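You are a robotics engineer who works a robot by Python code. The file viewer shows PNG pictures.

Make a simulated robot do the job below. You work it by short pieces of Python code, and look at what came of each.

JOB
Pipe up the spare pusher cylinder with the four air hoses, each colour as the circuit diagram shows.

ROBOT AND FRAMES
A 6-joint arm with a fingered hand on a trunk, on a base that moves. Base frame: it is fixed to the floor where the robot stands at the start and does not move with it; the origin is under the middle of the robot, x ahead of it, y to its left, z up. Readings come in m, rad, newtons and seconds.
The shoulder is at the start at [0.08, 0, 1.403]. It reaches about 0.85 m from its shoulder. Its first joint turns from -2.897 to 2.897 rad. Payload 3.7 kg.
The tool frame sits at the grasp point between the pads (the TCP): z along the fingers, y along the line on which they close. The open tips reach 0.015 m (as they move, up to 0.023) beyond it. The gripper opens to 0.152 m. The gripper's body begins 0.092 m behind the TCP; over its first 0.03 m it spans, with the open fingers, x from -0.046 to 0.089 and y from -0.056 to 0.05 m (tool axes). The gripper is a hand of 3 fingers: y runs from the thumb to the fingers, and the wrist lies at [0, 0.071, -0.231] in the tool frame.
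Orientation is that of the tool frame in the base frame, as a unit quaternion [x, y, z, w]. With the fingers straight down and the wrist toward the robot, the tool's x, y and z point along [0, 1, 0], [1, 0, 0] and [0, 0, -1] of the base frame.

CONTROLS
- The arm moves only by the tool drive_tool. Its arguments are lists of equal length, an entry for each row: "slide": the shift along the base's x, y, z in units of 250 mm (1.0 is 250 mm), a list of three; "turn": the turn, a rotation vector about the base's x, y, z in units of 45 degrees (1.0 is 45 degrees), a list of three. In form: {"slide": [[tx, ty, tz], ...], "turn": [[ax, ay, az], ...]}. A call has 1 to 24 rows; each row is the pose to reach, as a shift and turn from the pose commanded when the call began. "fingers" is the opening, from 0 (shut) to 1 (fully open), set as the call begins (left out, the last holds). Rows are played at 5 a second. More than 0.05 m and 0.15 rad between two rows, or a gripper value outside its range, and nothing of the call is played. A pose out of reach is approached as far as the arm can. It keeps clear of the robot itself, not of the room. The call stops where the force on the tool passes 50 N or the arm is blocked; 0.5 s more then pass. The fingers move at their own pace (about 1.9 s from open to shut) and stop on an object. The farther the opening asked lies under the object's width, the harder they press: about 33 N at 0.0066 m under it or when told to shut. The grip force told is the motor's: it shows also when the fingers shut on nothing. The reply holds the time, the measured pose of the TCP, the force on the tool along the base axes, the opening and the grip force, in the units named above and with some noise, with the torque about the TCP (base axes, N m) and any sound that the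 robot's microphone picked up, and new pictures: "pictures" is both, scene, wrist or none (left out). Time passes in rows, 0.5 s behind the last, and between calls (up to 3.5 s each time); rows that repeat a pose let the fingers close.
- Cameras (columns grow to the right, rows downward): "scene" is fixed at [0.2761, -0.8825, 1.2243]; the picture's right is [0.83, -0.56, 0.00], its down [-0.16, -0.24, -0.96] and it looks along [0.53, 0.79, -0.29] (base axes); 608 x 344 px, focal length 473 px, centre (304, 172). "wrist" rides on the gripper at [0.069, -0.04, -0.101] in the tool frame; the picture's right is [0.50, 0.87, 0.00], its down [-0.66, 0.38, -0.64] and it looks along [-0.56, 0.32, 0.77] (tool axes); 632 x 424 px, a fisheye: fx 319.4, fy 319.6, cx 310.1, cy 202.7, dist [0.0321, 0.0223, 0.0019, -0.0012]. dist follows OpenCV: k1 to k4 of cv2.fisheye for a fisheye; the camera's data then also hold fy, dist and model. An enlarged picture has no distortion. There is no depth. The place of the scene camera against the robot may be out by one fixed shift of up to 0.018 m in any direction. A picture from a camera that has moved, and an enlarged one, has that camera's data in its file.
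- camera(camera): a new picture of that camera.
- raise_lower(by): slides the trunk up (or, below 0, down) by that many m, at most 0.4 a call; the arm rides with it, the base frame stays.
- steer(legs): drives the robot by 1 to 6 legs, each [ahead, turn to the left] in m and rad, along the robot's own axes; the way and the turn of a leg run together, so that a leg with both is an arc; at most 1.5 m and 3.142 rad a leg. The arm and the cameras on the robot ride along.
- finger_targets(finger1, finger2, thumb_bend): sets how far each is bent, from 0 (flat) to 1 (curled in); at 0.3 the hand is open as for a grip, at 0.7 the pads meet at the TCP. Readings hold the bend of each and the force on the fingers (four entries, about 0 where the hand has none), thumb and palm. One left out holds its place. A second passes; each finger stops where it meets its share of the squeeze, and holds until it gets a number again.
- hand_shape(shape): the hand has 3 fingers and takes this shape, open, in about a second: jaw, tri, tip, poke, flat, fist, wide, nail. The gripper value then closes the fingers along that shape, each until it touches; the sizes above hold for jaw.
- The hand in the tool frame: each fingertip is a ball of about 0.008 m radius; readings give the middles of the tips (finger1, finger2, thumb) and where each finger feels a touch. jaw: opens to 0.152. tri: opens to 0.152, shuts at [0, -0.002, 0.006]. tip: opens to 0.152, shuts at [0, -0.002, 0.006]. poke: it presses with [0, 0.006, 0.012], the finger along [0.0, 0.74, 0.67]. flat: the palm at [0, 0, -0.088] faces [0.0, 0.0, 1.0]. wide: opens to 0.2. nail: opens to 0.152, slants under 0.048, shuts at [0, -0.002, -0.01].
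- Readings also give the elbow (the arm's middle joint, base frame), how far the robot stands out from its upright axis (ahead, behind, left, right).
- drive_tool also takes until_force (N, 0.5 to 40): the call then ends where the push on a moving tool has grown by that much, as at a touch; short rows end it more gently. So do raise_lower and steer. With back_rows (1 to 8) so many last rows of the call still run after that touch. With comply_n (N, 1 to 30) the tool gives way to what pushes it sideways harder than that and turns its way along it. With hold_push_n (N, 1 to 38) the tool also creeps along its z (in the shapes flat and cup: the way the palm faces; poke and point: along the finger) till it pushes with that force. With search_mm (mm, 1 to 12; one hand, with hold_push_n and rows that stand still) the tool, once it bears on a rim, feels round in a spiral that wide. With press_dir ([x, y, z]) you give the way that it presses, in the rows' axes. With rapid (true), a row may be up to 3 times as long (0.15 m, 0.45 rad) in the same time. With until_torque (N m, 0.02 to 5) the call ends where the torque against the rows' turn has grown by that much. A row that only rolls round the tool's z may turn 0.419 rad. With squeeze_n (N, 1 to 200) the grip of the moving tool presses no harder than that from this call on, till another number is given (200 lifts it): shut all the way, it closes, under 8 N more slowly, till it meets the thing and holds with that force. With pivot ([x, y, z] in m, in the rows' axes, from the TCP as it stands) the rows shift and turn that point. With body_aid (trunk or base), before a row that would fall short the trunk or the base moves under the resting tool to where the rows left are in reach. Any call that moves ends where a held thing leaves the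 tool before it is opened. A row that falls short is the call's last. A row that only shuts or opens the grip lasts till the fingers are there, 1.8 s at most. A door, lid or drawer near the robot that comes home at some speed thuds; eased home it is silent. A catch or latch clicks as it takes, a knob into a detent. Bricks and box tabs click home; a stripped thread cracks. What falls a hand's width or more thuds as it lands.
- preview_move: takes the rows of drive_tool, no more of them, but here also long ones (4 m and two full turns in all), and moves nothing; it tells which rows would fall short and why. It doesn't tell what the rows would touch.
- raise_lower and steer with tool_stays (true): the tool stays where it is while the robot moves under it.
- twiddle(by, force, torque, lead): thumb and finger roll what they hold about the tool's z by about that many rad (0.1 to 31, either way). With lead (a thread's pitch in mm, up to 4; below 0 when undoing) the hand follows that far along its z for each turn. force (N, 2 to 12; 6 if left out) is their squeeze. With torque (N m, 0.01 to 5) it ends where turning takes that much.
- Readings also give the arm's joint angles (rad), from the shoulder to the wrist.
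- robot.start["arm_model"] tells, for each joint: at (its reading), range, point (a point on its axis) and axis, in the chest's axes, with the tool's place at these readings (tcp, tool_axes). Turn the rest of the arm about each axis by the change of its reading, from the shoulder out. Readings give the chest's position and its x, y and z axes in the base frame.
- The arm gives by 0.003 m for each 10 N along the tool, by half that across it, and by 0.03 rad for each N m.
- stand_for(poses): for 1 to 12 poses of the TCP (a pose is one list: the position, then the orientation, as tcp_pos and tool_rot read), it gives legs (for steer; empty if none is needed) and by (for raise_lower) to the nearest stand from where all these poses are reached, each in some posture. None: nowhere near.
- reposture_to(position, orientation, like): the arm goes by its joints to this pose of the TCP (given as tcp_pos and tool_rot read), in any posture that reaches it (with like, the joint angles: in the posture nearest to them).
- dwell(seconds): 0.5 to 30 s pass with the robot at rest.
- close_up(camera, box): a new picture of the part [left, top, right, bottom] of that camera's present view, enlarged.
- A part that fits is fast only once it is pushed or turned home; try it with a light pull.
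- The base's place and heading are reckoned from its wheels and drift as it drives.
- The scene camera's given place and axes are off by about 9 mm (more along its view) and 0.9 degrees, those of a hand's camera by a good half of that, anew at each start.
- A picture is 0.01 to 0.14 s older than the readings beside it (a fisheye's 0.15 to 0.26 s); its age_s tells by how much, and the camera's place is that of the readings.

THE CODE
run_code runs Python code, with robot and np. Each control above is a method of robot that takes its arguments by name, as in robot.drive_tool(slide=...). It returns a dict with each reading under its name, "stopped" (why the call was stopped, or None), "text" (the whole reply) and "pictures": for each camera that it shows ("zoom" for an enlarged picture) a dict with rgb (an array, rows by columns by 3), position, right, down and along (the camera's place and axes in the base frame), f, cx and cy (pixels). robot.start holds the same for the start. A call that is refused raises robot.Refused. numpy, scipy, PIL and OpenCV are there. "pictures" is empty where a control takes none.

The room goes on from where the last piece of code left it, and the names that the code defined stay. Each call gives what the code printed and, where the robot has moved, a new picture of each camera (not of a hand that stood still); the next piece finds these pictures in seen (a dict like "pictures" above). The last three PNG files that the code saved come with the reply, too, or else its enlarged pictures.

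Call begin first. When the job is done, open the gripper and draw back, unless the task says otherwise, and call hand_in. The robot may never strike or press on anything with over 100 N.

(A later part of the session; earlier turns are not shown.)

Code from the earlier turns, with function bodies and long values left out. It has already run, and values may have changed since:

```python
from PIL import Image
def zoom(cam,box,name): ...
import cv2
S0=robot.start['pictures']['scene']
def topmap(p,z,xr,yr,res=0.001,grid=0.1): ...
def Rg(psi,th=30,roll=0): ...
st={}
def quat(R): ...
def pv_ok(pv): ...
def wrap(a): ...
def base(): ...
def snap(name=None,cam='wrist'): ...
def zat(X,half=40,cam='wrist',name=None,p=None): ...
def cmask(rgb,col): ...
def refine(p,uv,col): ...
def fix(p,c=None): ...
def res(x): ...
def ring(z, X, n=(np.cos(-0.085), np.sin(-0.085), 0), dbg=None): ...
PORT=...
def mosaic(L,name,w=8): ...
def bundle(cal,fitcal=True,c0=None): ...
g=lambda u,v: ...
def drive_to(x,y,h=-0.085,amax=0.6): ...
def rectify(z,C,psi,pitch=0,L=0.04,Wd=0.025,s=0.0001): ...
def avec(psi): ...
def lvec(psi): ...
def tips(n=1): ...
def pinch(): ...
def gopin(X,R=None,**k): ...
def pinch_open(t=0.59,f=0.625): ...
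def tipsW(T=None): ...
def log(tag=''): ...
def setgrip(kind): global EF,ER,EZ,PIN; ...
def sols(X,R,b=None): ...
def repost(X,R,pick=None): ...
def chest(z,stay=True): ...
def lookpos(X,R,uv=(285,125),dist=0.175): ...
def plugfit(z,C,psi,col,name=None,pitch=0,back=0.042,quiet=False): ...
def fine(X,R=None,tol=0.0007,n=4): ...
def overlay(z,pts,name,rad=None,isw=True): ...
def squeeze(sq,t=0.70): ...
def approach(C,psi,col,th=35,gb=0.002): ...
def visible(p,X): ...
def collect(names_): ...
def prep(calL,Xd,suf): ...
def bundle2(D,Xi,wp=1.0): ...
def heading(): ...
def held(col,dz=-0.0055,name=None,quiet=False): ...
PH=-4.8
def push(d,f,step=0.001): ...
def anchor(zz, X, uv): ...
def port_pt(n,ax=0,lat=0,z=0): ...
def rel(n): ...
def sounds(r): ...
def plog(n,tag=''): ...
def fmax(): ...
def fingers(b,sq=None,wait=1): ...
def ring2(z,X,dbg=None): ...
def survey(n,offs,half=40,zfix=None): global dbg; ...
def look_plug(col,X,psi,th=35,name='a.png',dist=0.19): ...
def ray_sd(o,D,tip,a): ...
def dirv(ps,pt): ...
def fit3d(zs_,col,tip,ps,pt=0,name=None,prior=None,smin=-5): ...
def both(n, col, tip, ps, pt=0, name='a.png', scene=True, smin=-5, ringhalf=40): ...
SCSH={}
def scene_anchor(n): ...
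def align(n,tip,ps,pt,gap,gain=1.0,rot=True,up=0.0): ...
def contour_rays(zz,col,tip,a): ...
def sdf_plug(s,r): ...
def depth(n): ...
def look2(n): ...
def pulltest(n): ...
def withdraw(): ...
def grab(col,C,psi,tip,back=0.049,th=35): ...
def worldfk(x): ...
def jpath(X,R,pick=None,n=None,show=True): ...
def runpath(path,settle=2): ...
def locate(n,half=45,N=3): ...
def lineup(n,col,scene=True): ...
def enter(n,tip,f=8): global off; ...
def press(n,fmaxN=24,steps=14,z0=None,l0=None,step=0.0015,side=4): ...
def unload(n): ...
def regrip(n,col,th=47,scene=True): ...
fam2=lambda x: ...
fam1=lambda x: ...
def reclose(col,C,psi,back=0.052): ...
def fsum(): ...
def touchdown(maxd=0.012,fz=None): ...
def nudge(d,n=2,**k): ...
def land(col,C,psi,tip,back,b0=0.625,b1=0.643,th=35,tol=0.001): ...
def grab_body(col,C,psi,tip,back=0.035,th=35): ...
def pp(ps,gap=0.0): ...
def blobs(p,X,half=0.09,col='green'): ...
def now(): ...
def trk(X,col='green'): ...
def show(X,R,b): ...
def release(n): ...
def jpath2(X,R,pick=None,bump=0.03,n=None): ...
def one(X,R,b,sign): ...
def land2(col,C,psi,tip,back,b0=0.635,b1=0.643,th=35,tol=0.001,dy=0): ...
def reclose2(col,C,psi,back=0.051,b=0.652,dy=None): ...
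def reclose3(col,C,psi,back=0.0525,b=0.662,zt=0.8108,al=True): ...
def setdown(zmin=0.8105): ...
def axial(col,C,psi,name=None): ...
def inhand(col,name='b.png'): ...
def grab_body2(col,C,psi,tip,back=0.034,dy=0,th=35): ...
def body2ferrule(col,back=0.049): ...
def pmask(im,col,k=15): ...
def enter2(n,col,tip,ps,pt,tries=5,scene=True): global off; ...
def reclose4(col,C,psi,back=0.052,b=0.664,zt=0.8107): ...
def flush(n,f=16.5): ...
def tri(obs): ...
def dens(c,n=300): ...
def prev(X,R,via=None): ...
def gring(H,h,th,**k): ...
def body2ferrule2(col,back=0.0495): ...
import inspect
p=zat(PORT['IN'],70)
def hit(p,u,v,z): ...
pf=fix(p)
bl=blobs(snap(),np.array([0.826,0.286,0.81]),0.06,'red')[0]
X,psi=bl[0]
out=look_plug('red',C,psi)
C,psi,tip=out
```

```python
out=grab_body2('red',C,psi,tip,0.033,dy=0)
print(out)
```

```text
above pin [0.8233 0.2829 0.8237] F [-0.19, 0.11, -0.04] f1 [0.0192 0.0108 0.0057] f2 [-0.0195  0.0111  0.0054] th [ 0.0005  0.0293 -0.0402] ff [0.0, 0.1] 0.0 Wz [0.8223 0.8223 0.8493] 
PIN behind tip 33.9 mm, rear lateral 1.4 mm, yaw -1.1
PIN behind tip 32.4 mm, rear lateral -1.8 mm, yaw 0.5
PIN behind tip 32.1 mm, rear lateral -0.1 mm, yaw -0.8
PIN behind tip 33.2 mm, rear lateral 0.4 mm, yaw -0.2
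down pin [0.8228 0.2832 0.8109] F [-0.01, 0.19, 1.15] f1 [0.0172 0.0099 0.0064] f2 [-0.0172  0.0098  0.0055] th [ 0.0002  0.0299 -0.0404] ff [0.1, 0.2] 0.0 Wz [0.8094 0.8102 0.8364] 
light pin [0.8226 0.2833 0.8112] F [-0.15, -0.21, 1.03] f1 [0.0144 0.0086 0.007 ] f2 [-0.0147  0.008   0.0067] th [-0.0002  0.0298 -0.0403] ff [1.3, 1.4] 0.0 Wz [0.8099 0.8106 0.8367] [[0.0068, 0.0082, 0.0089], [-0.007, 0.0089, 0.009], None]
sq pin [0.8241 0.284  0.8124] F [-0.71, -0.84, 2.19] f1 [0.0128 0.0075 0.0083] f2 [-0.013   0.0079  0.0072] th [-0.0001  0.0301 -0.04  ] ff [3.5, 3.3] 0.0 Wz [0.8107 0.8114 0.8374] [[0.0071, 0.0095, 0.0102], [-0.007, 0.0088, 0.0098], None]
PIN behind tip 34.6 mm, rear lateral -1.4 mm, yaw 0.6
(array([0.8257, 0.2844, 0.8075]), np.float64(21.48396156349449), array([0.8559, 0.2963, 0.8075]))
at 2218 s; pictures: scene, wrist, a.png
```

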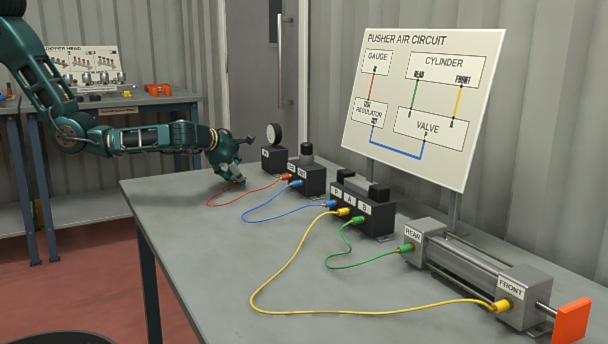

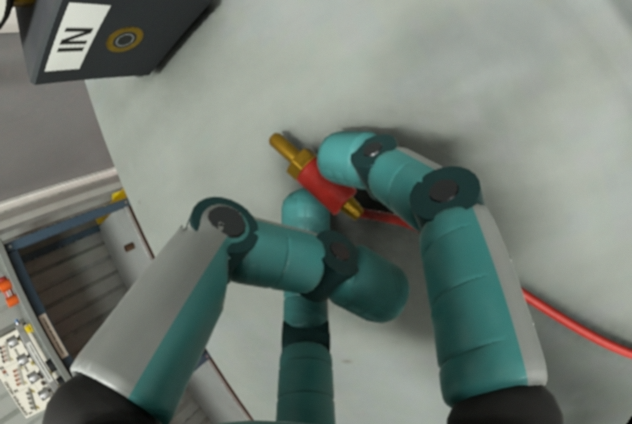

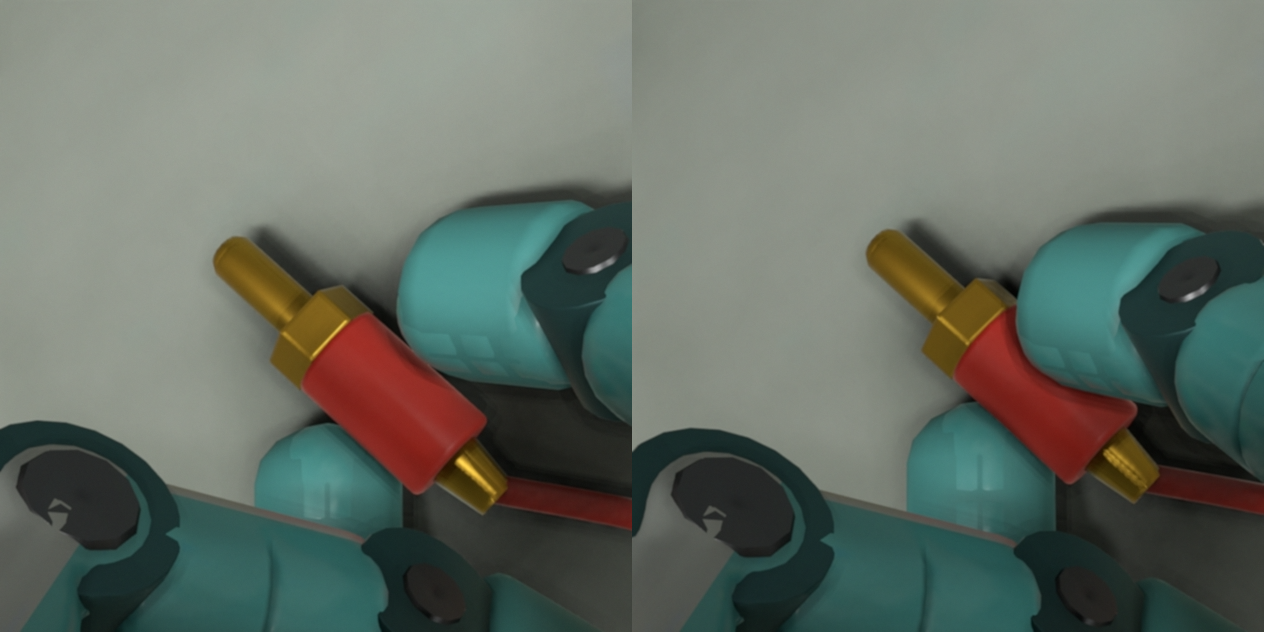

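```python
nudge([0,0,0.012],3)
log('lift')
gopin(np.array([0.79,0.345,0.84]),Rg(18,35),step=0.006,astep=0.03,settle=2)
log('moved')
p=snap()
Image.fromarray(topmap(fix(S0['scene']) if False else p,0.803,(0.5,1.0),(0.05,0.5))).save('c.png')
z=zoom('scene',[180,130,330,230],'a.png')
```

```text
lift pin [0.824  0.2831 0.8224] F [-0.18, 0.08, 0.03] f1 [0.0131 0.0075 0.009 ] f2 [-0.0146  0.0078  0.0077] th [-0.0001  0.0301 -0.04  ] ff [2.2, 2.3] 0.0 Wz [0.8201 0.821  0.8474] [[0.0072, 0.0092, 0.0097], [-0.007, 0.009, 0.0098], None]
moved pin [0.791  0.3432 0.8415] F [-0.16, -0.24, -0.24] f1 [0.0131 0.0075 0.009 ] f2 [-0.0146  0.0078  0.0077] th [-0.0001  0.0301 -0.04  ] ff [2.2, 2.2] 0.0 Wz [0.8392 0.8401 0.8666] [[0.0064, 0.0081, 0.0099], [-0.0072, 0.0086, 0.0099], None]
at 2222 s; pictures: scene, wrist, c.png, a.png
```

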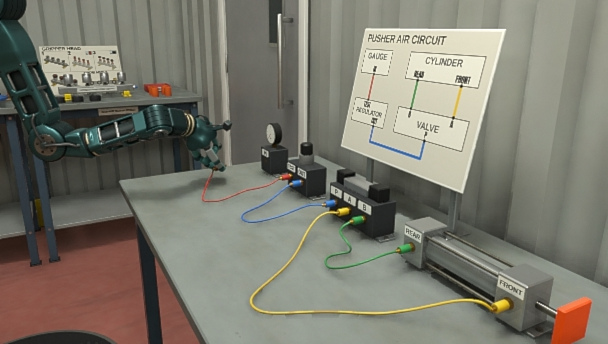

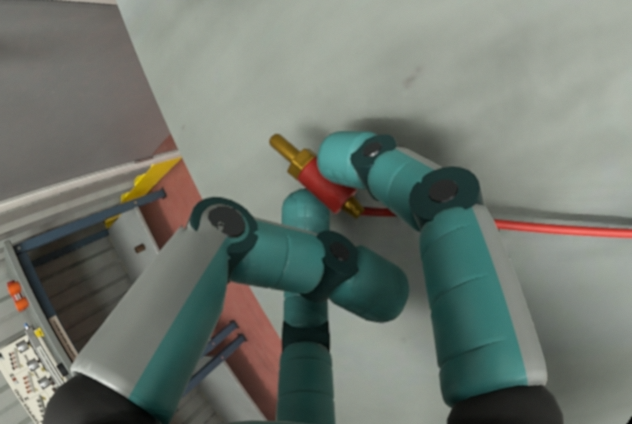

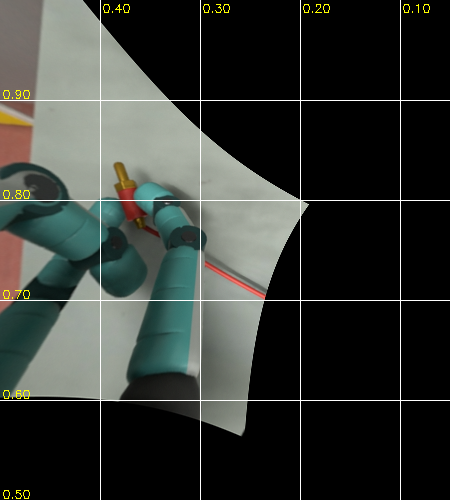

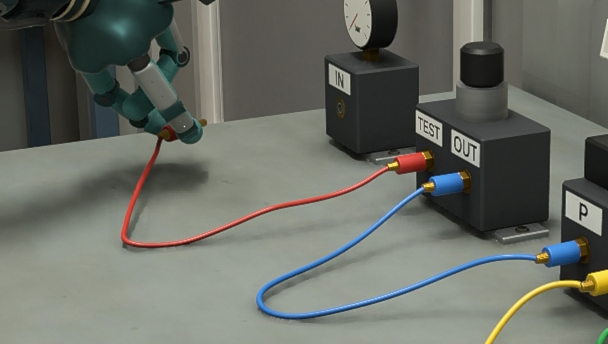

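```python
print(show(np.array([0.70,0.42,0.835]),Rg(25,35),base()))
gopin(np.array([0.70,0.42,0.835]),Rg(25,35),step=0.006,astep=0.03,settle=2)
log('moved')
z=zoom('scene',[150,130,330,230],'a.png')
```

```text
[[0.43, -0.13, 2.04, 1.08, -1.12, 2.11]]
moved pin [0.6995 0.4226 0.8324] F [0.12, -0.05, -0.03] f1 [0.0131 0.0075 0.009 ] f2 [-0.0146  0.0078  0.0077] th [-0.0001  0.0301 -0.04  ] ff [2.2, 2.1] 0.1 Wz [0.8302 0.8309 0.8572] [[0.0074, 0.0091, 0.0102], [-0.0075, 0.0094, 0.0099], None]
at 2227 s; pictures: scene, wrist, a.png
```

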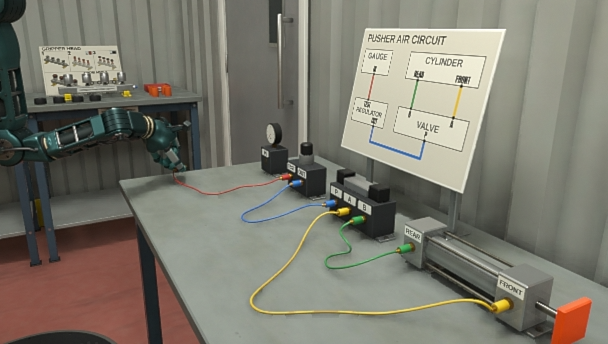

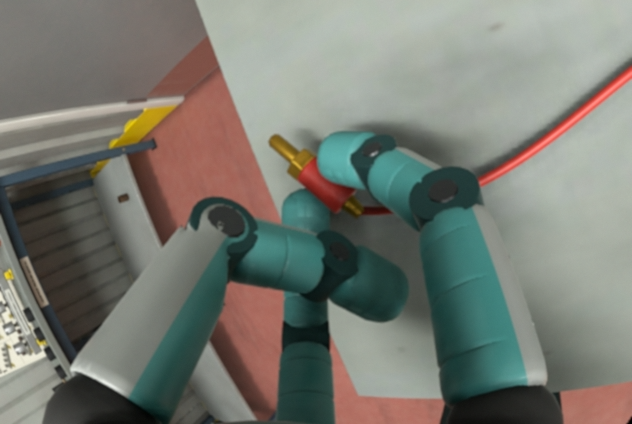

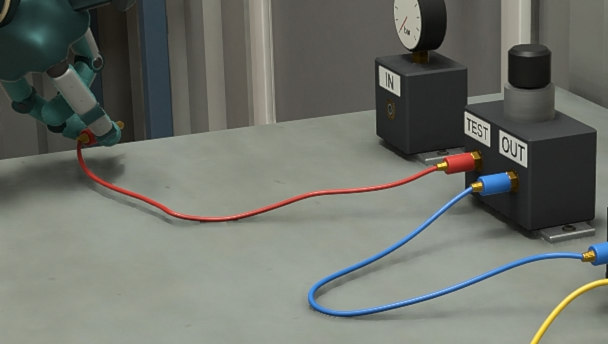

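```python
gopin(np.array([0.73,0.36,0.828]),Rg(15,35),step=0.006,astep=0.03,settle=1)
gopin(np.array([0.85,0.325,0.825]),Rg(0,35),step=0.006,astep=0.03,settle=2)
log('moved')
z=zoom('scene',[150,130,330,230],'a.png')
print(st['r']['joint angles'])
```

```text
moved pin [0.8494 0.3268 0.8249] F [0.07, -0.01, -0.26] f1 [0.0131 0.0075 0.009 ] f2 [-0.0146  0.0078  0.0077] th [-0.0001  0.0301 -0.04  ] ff [2.1, 2.2] 0.0 Wz [0.8226 0.8235 0.8498] [[0.0064, 0.0084, 0.0104], [-0.0072, 0.0084, 0.0096], None]
[0.288, 0.225, 0.0, 1.576, 0.667, -0.62, 2.471]
at 2234 s; pictures: scene, wrist, a.png
```

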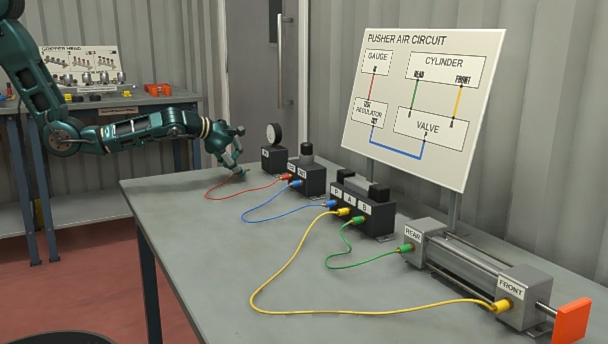

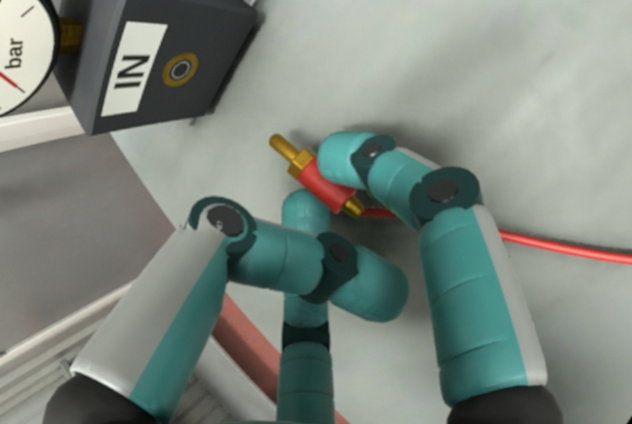

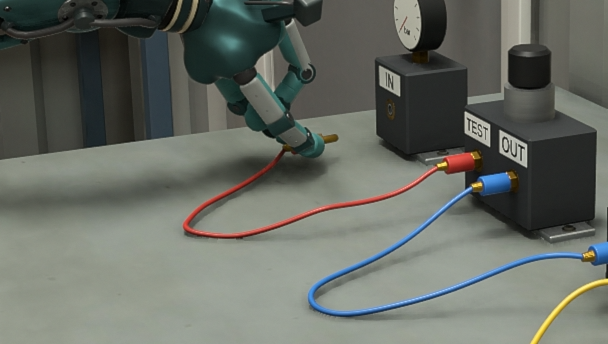

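```python
gopin(np.array([0.855,0.305,0.822]),Rg(2,35),step=0.005,astep=0.03,settle=1)
out=body2ferrule2('red')
print(out)
```

```text
on table pin [0.8564 0.3041 0.8123] F [0.08, 0.1, 1.37] f1 [0.0123 0.0072 0.0087] f2 [-0.0133  0.0081  0.0085] th [-0.0001  0.0301 -0.04  ] ff [2.7, 2.9] 0.0 Wz [0.8105 0.8101 0.8373] [[0.0074, 0.0091, 0.0105], [-0.007, 0.0085, 0.0104], None]
open pin [0.8551 0.3041 0.8127] F [-0.11, 0.01, 0.75] f1 [0.013  0.0081 0.0084] f2 [-0.0158  0.0086  0.0077] th [-0.0001  0.0301 -0.04  ] ff [0.6, 0.7] 0.0 Wz [0.8106 0.8108 0.8377] [[0.0064, 0.0075, 0.011], [-0.0099, 0.0112, 0.011], None]
[(array([0.8596, 0.3068, 0.8075]), np.float64(-8.000502360887939))]
plug C [0.8606 0.3056 0.8075] psi -3.8 tip [0.8931 0.3034 0.8075] w stem 6.71 body 14.10 n 95/11
PIN behind tip 36.7 mm, rear lateral 1.1 mm, yaw -5.9
STOPPED stopped in row 3: the held thing left the tool; the commanded pose is now the measured one
PIN behind tip 37.4 mm, rear lateral -0.2 mm, yaw -6.2
PIN behind tip 38.0 mm, rear lateral -0.2 mm, yaw -2.5
Traceback (most recent call last):
  File "code250", line 2, in <module>
    out=body2ferrule2('red')
  File "code228", line 9, in body2ferrule2
    return reclose4(col,C,psi,back=0.0515,b=0.66)
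  File "code200", line 4, in reclose4
    C,psi,tip,ax,lat,z=axial(col,C,psi); e=(ax-back)*avec(psi)+lat*lvec(psi); e[2]=np.clip(zt-pinch()[2],-0.002,0.002)
                       ~~~~~^^^^^^^^^^^
  File "code168", line 4, in axial
    Image.fromarray(o[5]['rgb']).save('a.png'); raise Exception('fit jumped %s %s -> %s %s'%(C,psi,o[0],o[1]))
                                                ^^^^^^^^^^^^^^^^^^^^^^^^^^^^^^^^^^^^^^^^^^^^^^^^^^^^^^^^^^^^^^
Exception: fit jumped [0.8568 0.3052 0.8075] -5.727602412607769 -> [0.8428 0.3078 0.8075] -1.9625985527967418
at 2249 s; pictures: scene, wrist, b.png, a.png
```

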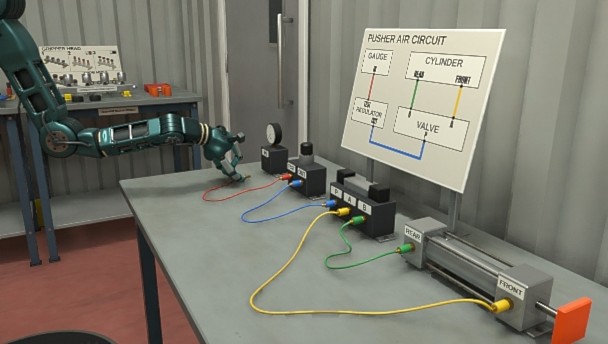

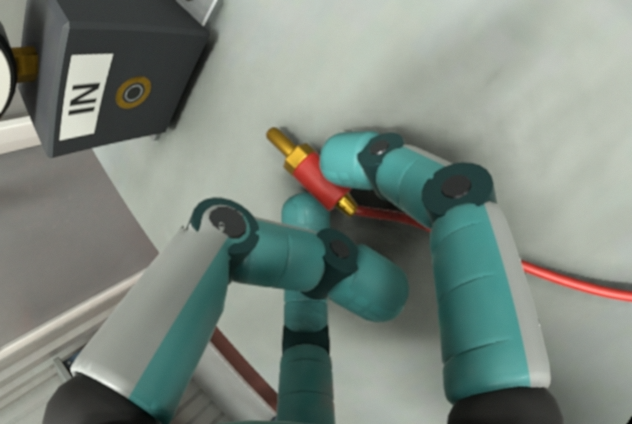

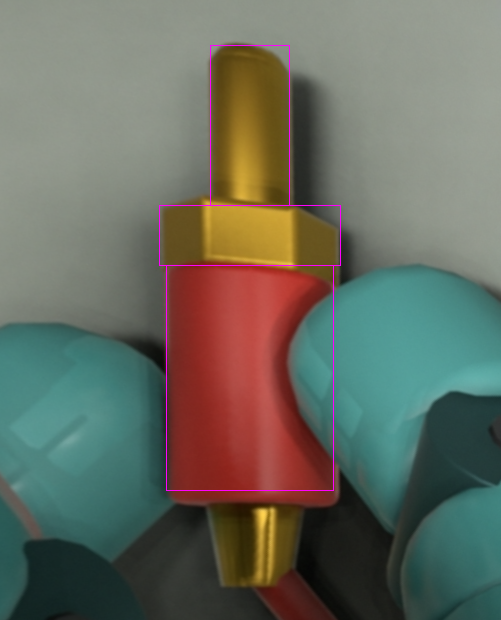

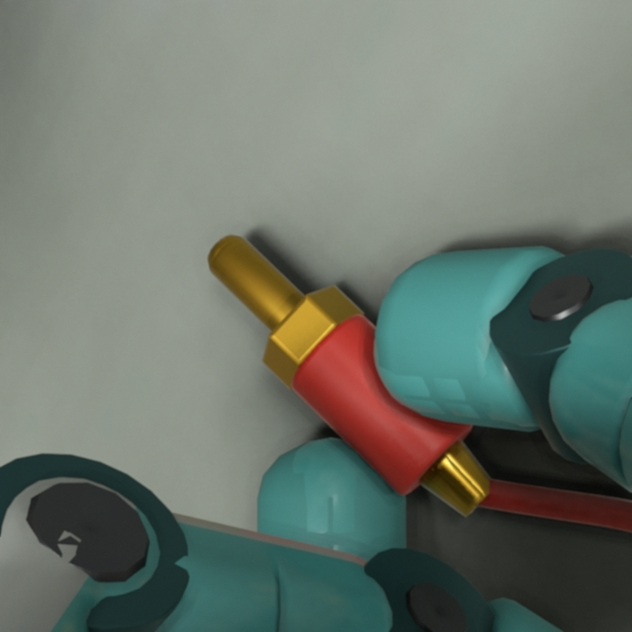

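```python
log('now'); print(st['r']['bend'])
fingers(0.64,12,2)
log('open'); print(st['r']['bend'])
bl=blobs(snap(),pinch(),0.05,'red')[0]; print(bl)
X,psi=bl[0]
out=plugfit(zat(X,70),X,psi,'red','b.png'); print(out, pinch(), heading())
```

```text
now pin [0.8385 0.3057 0.8122] F [-0.3, 0.06, 0.45] f1 [0.0139 0.0086 0.0062] f2 [-0.014   0.008   0.0054] th [-0.0001  0.0301 -0.04  ] ff [0.5, 0.7] 0.1 Wz [0.8115 0.8125 0.8372] [[0.0075, 0.0093, 0.0084], [-0.0078, 0.0102, 0.008], None]
[0.66, 0.66, 1.0]
open pin [0.8389 0.3056 0.8119] F [-0.01, 0.14, -0.27] f1 [0.0172 0.0099 0.0062] f2 [-0.0176  0.01    0.0059] th [-0.0001  0.0301 -0.04  ] ff [0.1, 0.1] 0.0 Wz [0.8105 0.8107 0.8369] 
[0.64, 0.64, 1.0]
[(array([0.8423, 0.3067, 0.8075]), np.float64(-4.128260758419304))]
plug C [0.8431 0.3063 0.8075] psi -2.5 tip [0.8756 0.3049 0.8075] w stem 6.69 body 14.59 n 95/61
(array([0.8431, 0.3063, 0.8075]), np.float64(-2.4763361985996535), array([0.8756, 0.3049, 0.8075])) [0.8389 0.3056 0.8119] 0.5123004497337749
at 2251 s; pictures: scene, wrist, b.png
```

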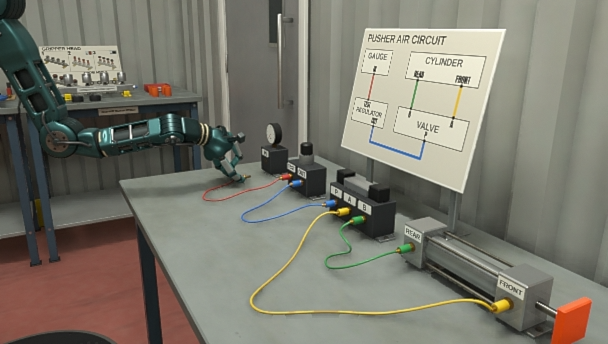

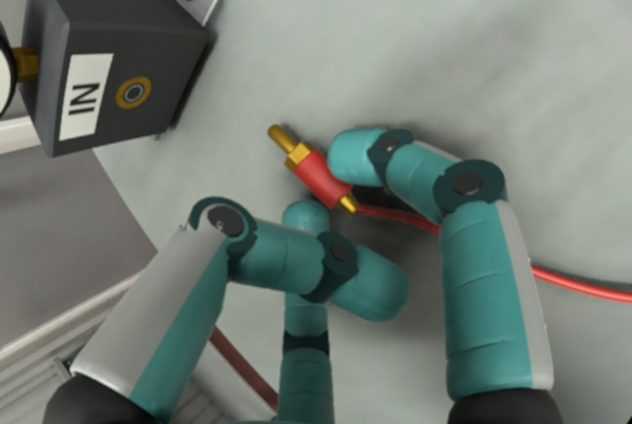

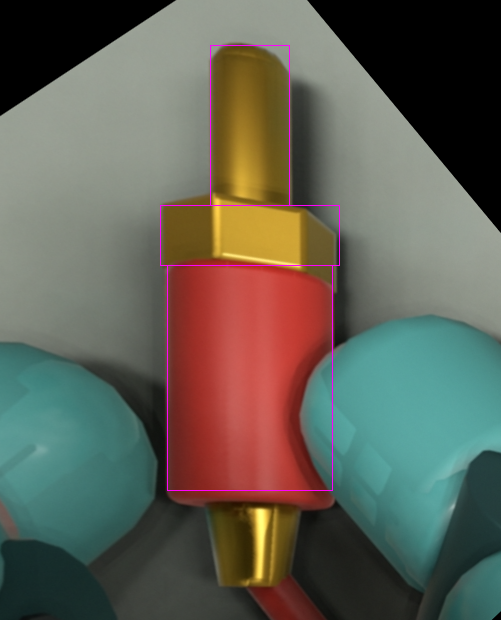

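```python
C,psi,tip=out
gopin(np.r_[(tip-0.050*avec(psi))[:2],0.8118],Rg(psi,35),step=0.004,astep=0.03,settle=2)
o=axial('red',C,psi); C,psi,tip=o[:3]
out=reclose4('red',C,psi,back=0.0515,b=0.655)
print(out)
```

```text
PIN behind tip 51.3 mm, rear lateral -3.2 mm, yaw -0.1
PIN behind tip 51.3 mm, rear lateral -2.8 mm, yaw -0.1
PIN behind tip 51.6 mm, rear lateral 0.8 mm, yaw 0.1
PIN behind tip 52.1 mm, rear lateral -0.5 mm, yaw -0.2
PIN behind tip 51.3 mm, rear lateral -0.8 mm, yaw -0.3
NUDGE stopped in row 2: the held thing left the tool; the commanded pose is now the measured one
PIN behind tip 51.5 mm, rear lateral -0.3 mm, yaw -0.1
ready pin [0.824  0.3041 0.8106] F [0.1, 0.1, 0.7] f1 [0.0153 0.0088 0.0065] f2 [-0.0152  0.0091  0.0066] th [-0.0001  0.0301 -0.04  ] ff [0.4, 0.4] 0.1 Wz [0.8097 0.8093 0.8357] 
closed pin [0.824  0.3041 0.8107] F [-0.03, 0.26, 0.38] f1 [0.0102 0.006  0.007 ] f2 [-0.0088  0.005   0.0076] th [-0.0005  0.028  -0.0438] ff [2.2, 3.2] 0.0 Wz [0.811  0.811  0.8401] [[0.0043, 0.0048, 0.0103], [-0.0029, 0.005, 0.0103], None]
PIN behind tip 55.7 mm, rear lateral -1.7 mm, yaw -1.8
(array([0.8478, 0.3032, 0.8075]), np.float64(-3.761845821720168), array([0.8802, 0.3011, 0.8075]))
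at 2262 s; pictures: scene, wrist, a.png
```

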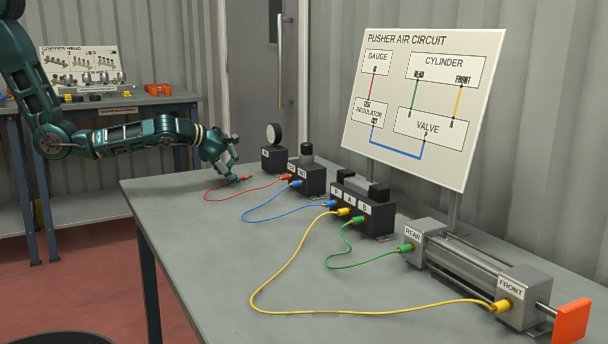

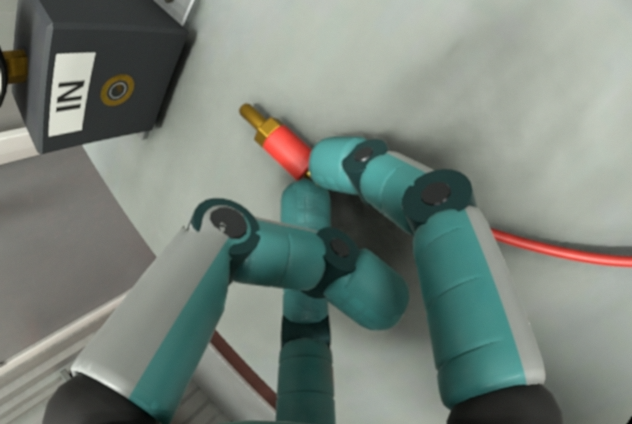

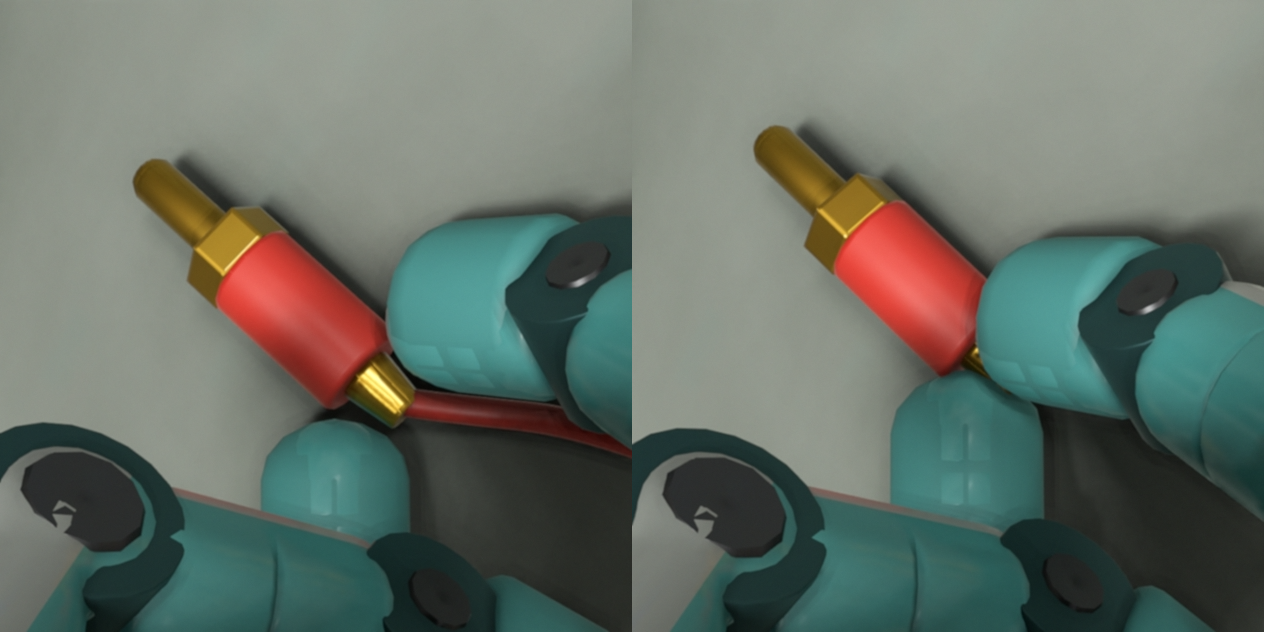

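```python
fingers(0.714,15)
log('firm')
nudge([0,0,0.007],3)
log('lift')
gopin(port_pt('IN',-0.10,0,0.010),Rg(PH+1,38),step=0.004,astep=0.03,settle=2)
log('there'); print(heading(), st['r']['joint angles'])
print(inhand('red'))
print(locate('IN'))
_=scene_anchor('IN')
```

```text
firm pin [0.8241 0.3041 0.8105] F [-0.22, 0.07, -0.14] f1 [0.0078 0.0035 0.0055] f2 [-0.0087  0.0048  0.0062] th [ 0.0008  0.0294 -0.0423] ff [4.4, 5.7] 0.0 Wz [0.8134 0.812  0.8378] [[0.0022, 0.005, 0.0098], [-0.0042, 0.0051, 0.0089], None]
lift pin [0.8243 0.3049 0.8181] F [0.36, 0.14, -0.55] f1 [0.0078 0.0035 0.0055] f2 [-0.0087  0.0048  0.0062] th [ 0.0008  0.0294 -0.0423] ff [4.4, 5.6] 0.1 Wz [0.821  0.8196 0.8454] [[0.0025, 0.0056, 0.0097], [-0.0038, 0.0053, 0.0086], None]
there pin [0.833  0.3296 0.8506] F [-0.05, -0.23, -0.06] f1 [0.0078 0.0035 0.0055] f2 [-0.0087  0.0048  0.0062] th [ 0.0008  0.0294 -0.0423] ff [4.4, 5.5] 0.1 Wz [0.8537 0.8523 0.8757] [[0.002, 0.0051, 0.0093], [-0.0043, 0.0062, 0.0086], None]
-3.81857298201658 [0.267, 0.152, 0.0, 1.737, 0.522, -0.606, 2.634]
in hand: tip ax 55.3 lat 0.3 up -4.4, yaw 2.1 pitch -4.3 rms 0.10 [182]
(array([0.8897, 0.3274, 0.8461]), np.float64(-1.7607740200806479), np.float64(-4.281331424224212))
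IN [0.9339 0.3204 0.841 ] e 0.4
IN [0.9333 0.3228 0.8402] e 0.3
IN [0.9331 0.3202 0.842 ] e 0.3
[0.9334 0.3211 0.8411]
scene anchor [288.3059 200.4052] 0.008647279094195551 5.086882479000963 [ 0.0052 -0.0003  0.0079]
at 2269 s; pictures: scene, wrist, b.png
```

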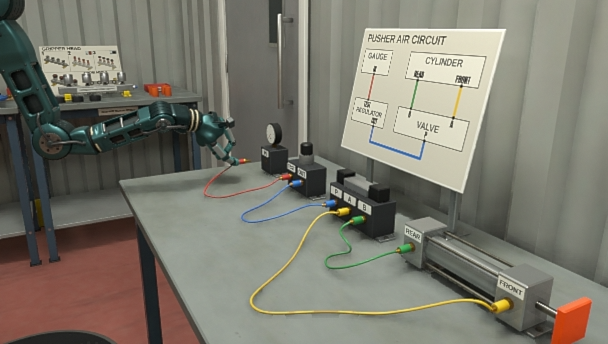

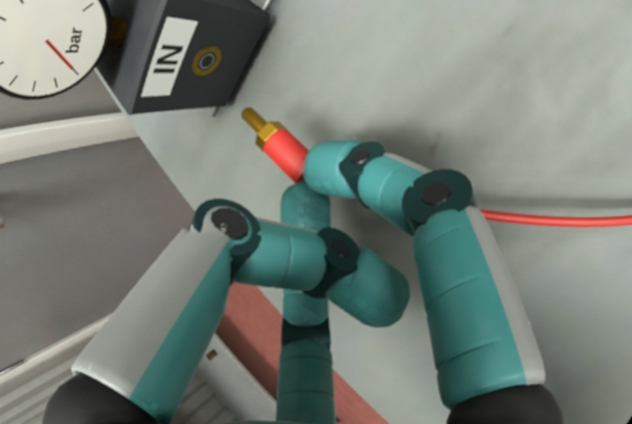

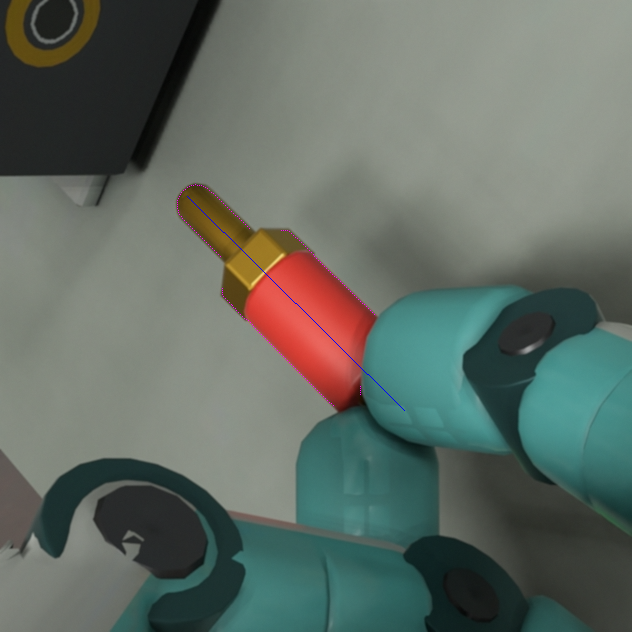

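```python
z=scene_anchor('IN')
print({k:v for k,v in z.items() if k in('f','cx','cy','position')})
im=z['rgb'].astype(float); im=np.clip(im*2.5,0,255).astype(np.uint8)
Image.fromarray(im).resize((1216,688)).save('a.png')
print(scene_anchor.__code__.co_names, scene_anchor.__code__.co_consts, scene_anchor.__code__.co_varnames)
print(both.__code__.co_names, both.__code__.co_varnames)
```

```text
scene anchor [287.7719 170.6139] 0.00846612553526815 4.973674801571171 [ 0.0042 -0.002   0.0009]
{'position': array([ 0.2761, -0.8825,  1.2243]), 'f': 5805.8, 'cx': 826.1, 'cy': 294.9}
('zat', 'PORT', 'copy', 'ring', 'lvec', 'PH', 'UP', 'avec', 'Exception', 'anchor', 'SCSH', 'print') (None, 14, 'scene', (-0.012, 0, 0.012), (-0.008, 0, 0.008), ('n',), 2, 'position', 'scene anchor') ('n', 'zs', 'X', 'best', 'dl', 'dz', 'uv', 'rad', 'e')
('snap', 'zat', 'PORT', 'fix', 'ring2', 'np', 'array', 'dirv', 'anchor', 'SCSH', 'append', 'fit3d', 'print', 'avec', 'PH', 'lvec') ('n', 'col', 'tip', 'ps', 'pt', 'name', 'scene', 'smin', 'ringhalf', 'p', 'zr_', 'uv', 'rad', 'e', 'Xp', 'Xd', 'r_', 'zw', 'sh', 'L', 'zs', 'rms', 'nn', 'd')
at 2269 s; pictures: a.png
```

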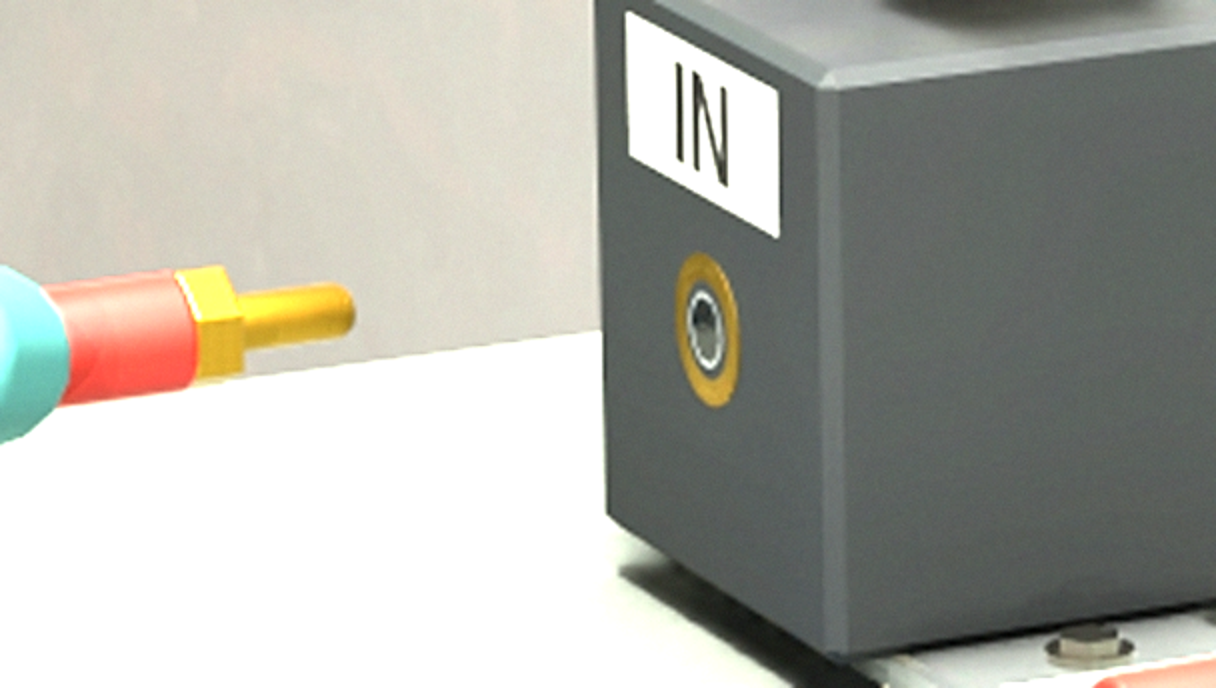

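```python
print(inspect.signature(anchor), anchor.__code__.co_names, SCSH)
rgb=z['rgb'].astype(float)
m=((rgb[...,0]-rgb[...,2])>28).astype(np.uint8); m[:, :325]=0; m[:,385:]=0; m[:115]=0; m[215:]=0
cs,_=cv2.findContours(m,cv2.RETR_EXTERNAL,cv2.CHAIN_APPROX_NONE); c=max(cs,key=len); el=cv2.fitEllipse(c); print(el)
import dis
dis.dis(anchor)
```

```text
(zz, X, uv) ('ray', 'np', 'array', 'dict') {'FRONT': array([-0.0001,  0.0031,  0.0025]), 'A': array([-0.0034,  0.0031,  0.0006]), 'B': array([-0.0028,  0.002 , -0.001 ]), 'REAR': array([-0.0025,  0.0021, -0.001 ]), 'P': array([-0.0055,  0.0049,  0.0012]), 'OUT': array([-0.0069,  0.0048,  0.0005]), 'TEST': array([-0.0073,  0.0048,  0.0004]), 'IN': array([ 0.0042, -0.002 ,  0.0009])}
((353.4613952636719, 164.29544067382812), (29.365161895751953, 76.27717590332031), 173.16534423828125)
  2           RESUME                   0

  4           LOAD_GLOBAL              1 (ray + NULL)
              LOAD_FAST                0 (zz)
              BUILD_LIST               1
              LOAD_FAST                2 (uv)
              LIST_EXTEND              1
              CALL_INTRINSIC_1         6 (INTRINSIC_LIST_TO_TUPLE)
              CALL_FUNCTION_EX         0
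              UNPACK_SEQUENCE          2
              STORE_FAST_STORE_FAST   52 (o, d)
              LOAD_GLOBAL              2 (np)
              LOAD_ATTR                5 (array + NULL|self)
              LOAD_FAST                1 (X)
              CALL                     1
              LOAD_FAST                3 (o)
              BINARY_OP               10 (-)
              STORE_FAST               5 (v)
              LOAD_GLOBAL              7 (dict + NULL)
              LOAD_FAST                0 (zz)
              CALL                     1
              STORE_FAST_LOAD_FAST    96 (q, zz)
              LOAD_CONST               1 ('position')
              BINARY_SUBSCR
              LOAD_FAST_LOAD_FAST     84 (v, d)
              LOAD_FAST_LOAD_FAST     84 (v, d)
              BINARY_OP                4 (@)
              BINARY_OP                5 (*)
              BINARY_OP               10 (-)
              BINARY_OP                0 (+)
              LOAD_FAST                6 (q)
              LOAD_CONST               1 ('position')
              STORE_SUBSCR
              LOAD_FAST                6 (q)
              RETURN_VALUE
at 2269 s; pictures: none, as the robot has not moved
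```

```python
q=anchor(z,PORT['IN'],np.array(el[0]))
SCSH['IN']=q['position']-z['position']; print(SCSH['IN'])
print(both('IN','red',np.array([0.8897,0.3274,0.8461]),-1.8,-4.3))
tip,ps,pt=lineup('IN','red')
print(tip,ps,pt,heading(), st['r']['joint angles'])
```

```text
[-0.0099  0.0055 -0.0002]
tip ax -46.8 lat 0.7 up 8.8 mm, yaw 1.5 pitch -1.6 rms 0.10 [232, 108] shift [-0.4808  0.617  -0.2442] ring [-0.1328 -0.8738  0.8035]
(array([0.8869, 0.3258, 0.8499]), np.float64(-3.2605225694227262), np.float64(-1.5665239352200815))
in hand: tip ax 55.2 lat 0.3 up -4.2, yaw 2.0 pitch -4.1 rms 0.10 [188]
tip ax -18.7 lat 0.4 up 2.1 mm, yaw 1.0 pitch -1.2 rms 0.13 [235, 97] shift [-0.0524  0.5638  0.2375] ring [ 0.1289 -0.5214 -0.3211]
tip ax -11.6 lat -0.7 up 0.6 mm, yaw 1.3 pitch -1.2 rms 0.14 [239, 98] shift [-0.3516  0.187  -0.2085] ring [ 0.7822  0.0731 -0.2845]
[0.9218 0.3214 0.8416] -3.5396310050314996 -1.2286174606416693 -3.81857298201658 [0.248, 0.248, 0.0, 1.576, 0.543, -0.539, 2.602]
at 2272 s; pictures: scene, wrist, a.png
```

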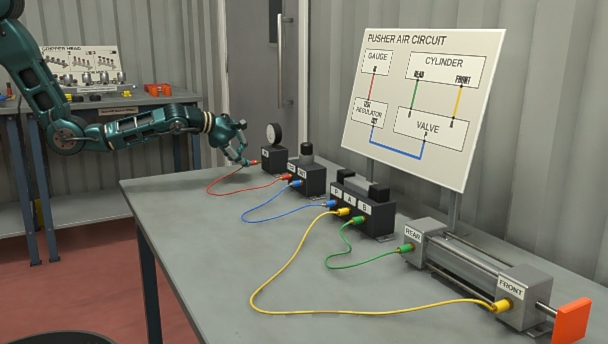

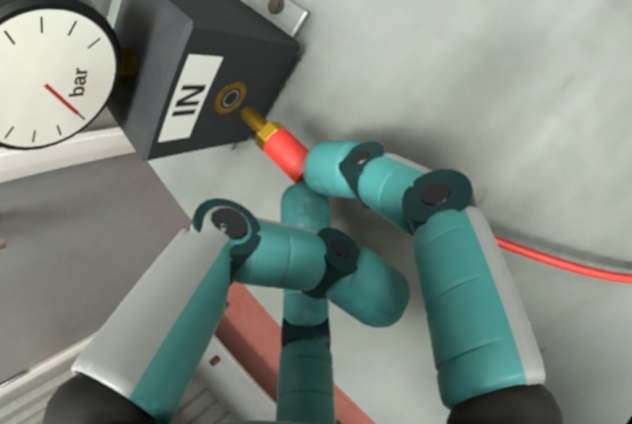

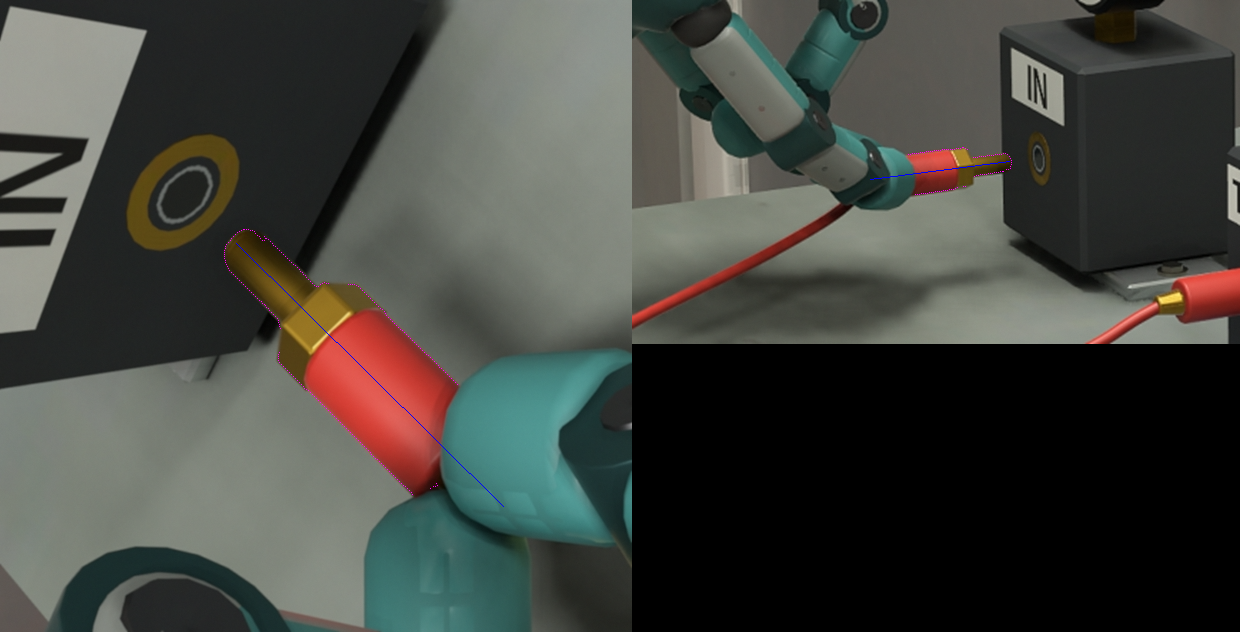

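```python
zl=enter2('IN','red',tip,ps,pt)
print(zl)
```

```text
tip ax -8.8 lat 0.1 up 0.5 mm, yaw 1.2 pitch -1.2 rms 0.12 [242, 96] shift [-0.9965 -0.3416 -1.0234] ring [1.0962 0.4032 0.9057]
depth 1.9, drift lat 1.7 up 0.7 rel [-0.0523  0.0001  0.0023] Fa -0.1 Fl 0.2 Fz -0.3 ff [4.5, 5.5] x [0.0078, -0.0087] [[0.0019, 0.0053, 0.0093], [-0.0039, 0.0066, 0.0087]] 
tip ax -7.3 lat 0.0 up 0.8 mm, yaw 1.1 pitch -1.2 rms 0.12 [216, 93] shift [-0.1355  1.0306  0.4285] ring [-0.5222 -1.4474  0.3662]
tip ax -8.5 lat 0.4 up 0.1 mm, yaw 1.0 pitch -1.2 rms 0.12 [250, 96] shift [-1.5997  0.6658 -1.0053] ring [ 1.0164 -1.0274  1.694 ]
depth 4.0, drift lat 0.6 up -1.8 rel [-0.0488 -0.0013 -0.0002] Fa -1.0 Fl -0.2 Fz -0.4 ff [4.8, 5.5] x [0.0078, -0.0087] [[0.0025, 0.0052, 0.0082], [-0.0023, 0.0058, 0.0088]] 
(np.float64(0.0016374137926573606), np.float64(-0.001910490444909149))
at 2285 s; pictures: scene, wrist, a.png
```

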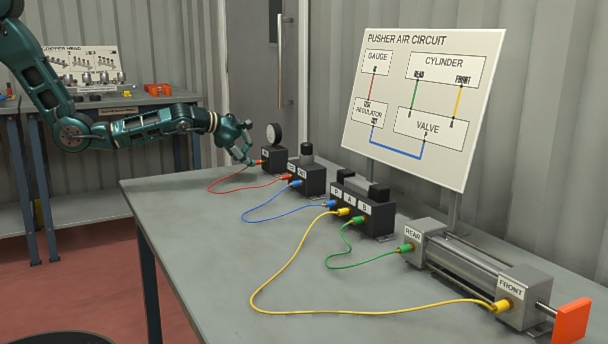

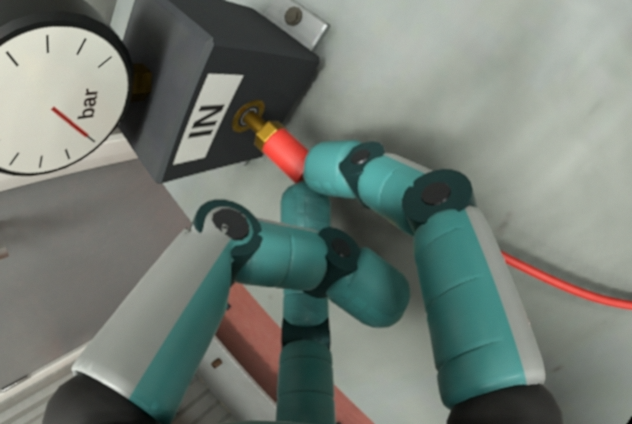

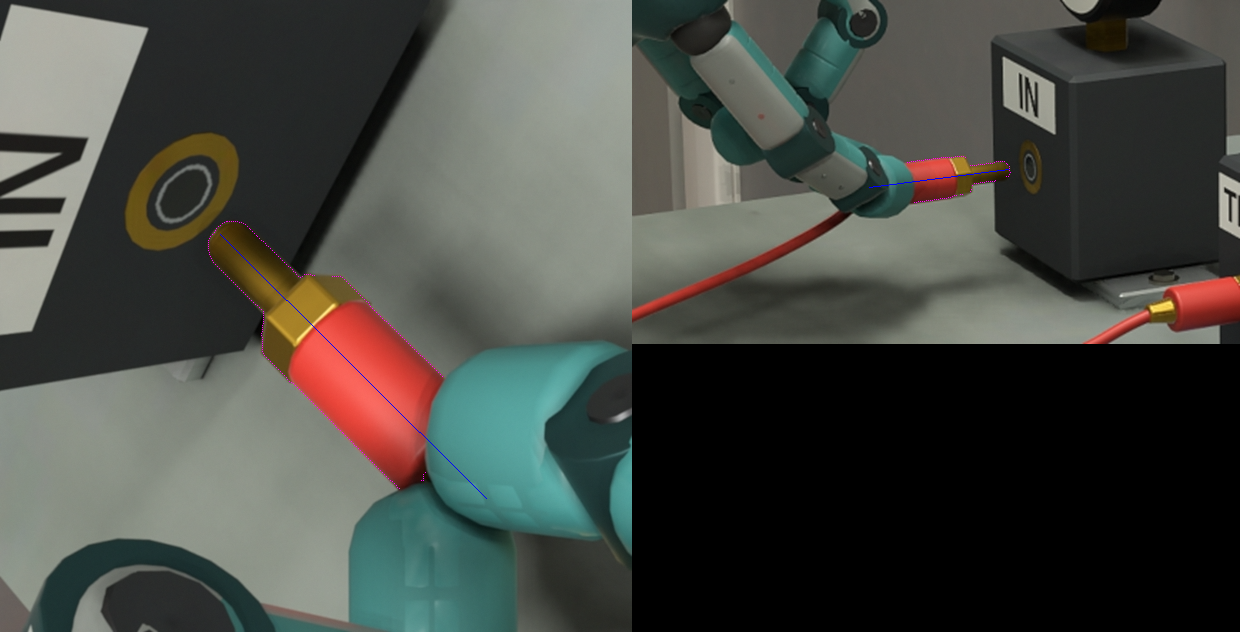

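```python
out=press('IN',14,18,*zl,side=2.8)
print(out)
print(both('IN','red',port_pt('IN',0.008,0,0),PH,0))
```

```text
0 rel [-0.0493 -0.0025  0.0008] Fa -1.4 Fl -0.2 Fz -0.5 ff [5.0, 5.5] x [0.0078, -0.0087] [[0.0029, 0.0048, 0.0097], [-0.0025, 0.0056, 0.0091]] 
1 rel [-0.0474 -0.0008  0.0019] Fa -3.9 Fl -0.5 Fz 0.2 ff [5.2, 5.5] x [0.0078, -0.0087] [[0.0031, 0.0056, 0.0094], [-0.0038, 0.0064, 0.0088]] 
2 rel [-0.0473 -0.0014  0.0034] Fa -4.7 Fl -0.6 Fz 0.1 ff [5.8, 5.4] x [0.0084, -0.0087] [[0.0037, 0.005, 0.0096], [-0.0028, 0.0056, 0.009]] 
3 rel [-0.0428 -0.0018  0.0008] Fa -3.2 Fl -0.3 Fz -0.1 ff [5.0, 5.4] x [0.0084, -0.0087] [[0.003, 0.0052, 0.0091], [-0.0034, 0.0058, 0.0095]] 
4 rel [-0.0416 -0.0025  0.0018] Fa -4.0 Fl -0.0 Fz 0.1 ff [5.2, 5.5] x [0.0084, -0.0087] [[0.0036, 0.0049, 0.0095], [-0.0027, 0.0053, 0.0092]] 
5 rel [-0.0428 -0.0011  0.0009] Fa -6.2 Fl -0.2 Fz 0.1 ff [6.0, 5.5] x [0.0084, -0.0087] [[0.0039, 0.0038, 0.0108], [-0.0037, 0.0064, 0.0093]] 
6 rel [-0.042  -0.0014  0.001 ] Fa -8.1 Fl -0.3 Fz -0.1 ff [6.2, 6.6] x [0.0084, -0.0087] [[0.0042, 0.0043, 0.0105], [-0.0041, 0.0052, 0.0098]] 
7 rel [-0.0415 -0.0016  0.001 ] Fa -9.4 Fl 0.5 Fz 0.3 ff [6.7, 7.3] x [0.0084, -0.0087] [[0.0044, 0.0049, 0.0108], [-0.0031, 0.0048, 0.0092]] 
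8 rel [-0.0406 -0.0013  0.0018] Fa -11.0 Fl 0.6 Fz 0.4 ff [6.1, 6.5] x [0.0093, -0.0087] [[0.0032, 0.0044, 0.0103], [-0.0051, 0.0034, 0.0114]] 
9 rel [-0.0403 -0.0016  0.0017] Fa -11.6 Fl 0.7 Fz 0.9 ff [6.7, 7.0] x [0.0093, -0.0087] [[0.005, 0.0034, 0.0101], [-0.0063, 0.0039, 0.0115]] 
10 rel [-0.0376 -0.0028  0.0015] Fa -12.6 Fl 1.1 Fz 0.3 ff [6.8, 7.4] x [0.0093, -0.0087] [[0.0046, 0.0026, 0.0104], [-0.0063, 0.0041, 0.0113]] 
NUDGE {'heard': 'snap'}
11 rel [-0.0361 -0.0019  0.0022] Fa -11.8 Fl 1.3 Fz 0.3 ff [6.3, 7.8] x [0.0093, -0.0087] [[0.0047, 0.0028, 0.0101], [-0.006, 0.0046, 0.0113]] {'heard': 'snap'}
True
tip ax 18.3 lat -0.7 up 1.4 mm, yaw 0.9 pitch 1.4 rms 0.28 [108, 35] shift [-0.9602  0.9089 -0.0849] ring [ 2.4507  0.4402 -2.3308]
(array([0.9516, 0.3189, 0.8425]), np.float64(-3.8870964195064106), np.float64(1.4126448741861841))
at 2296 s; pictures: scene, wrist, a.png
```

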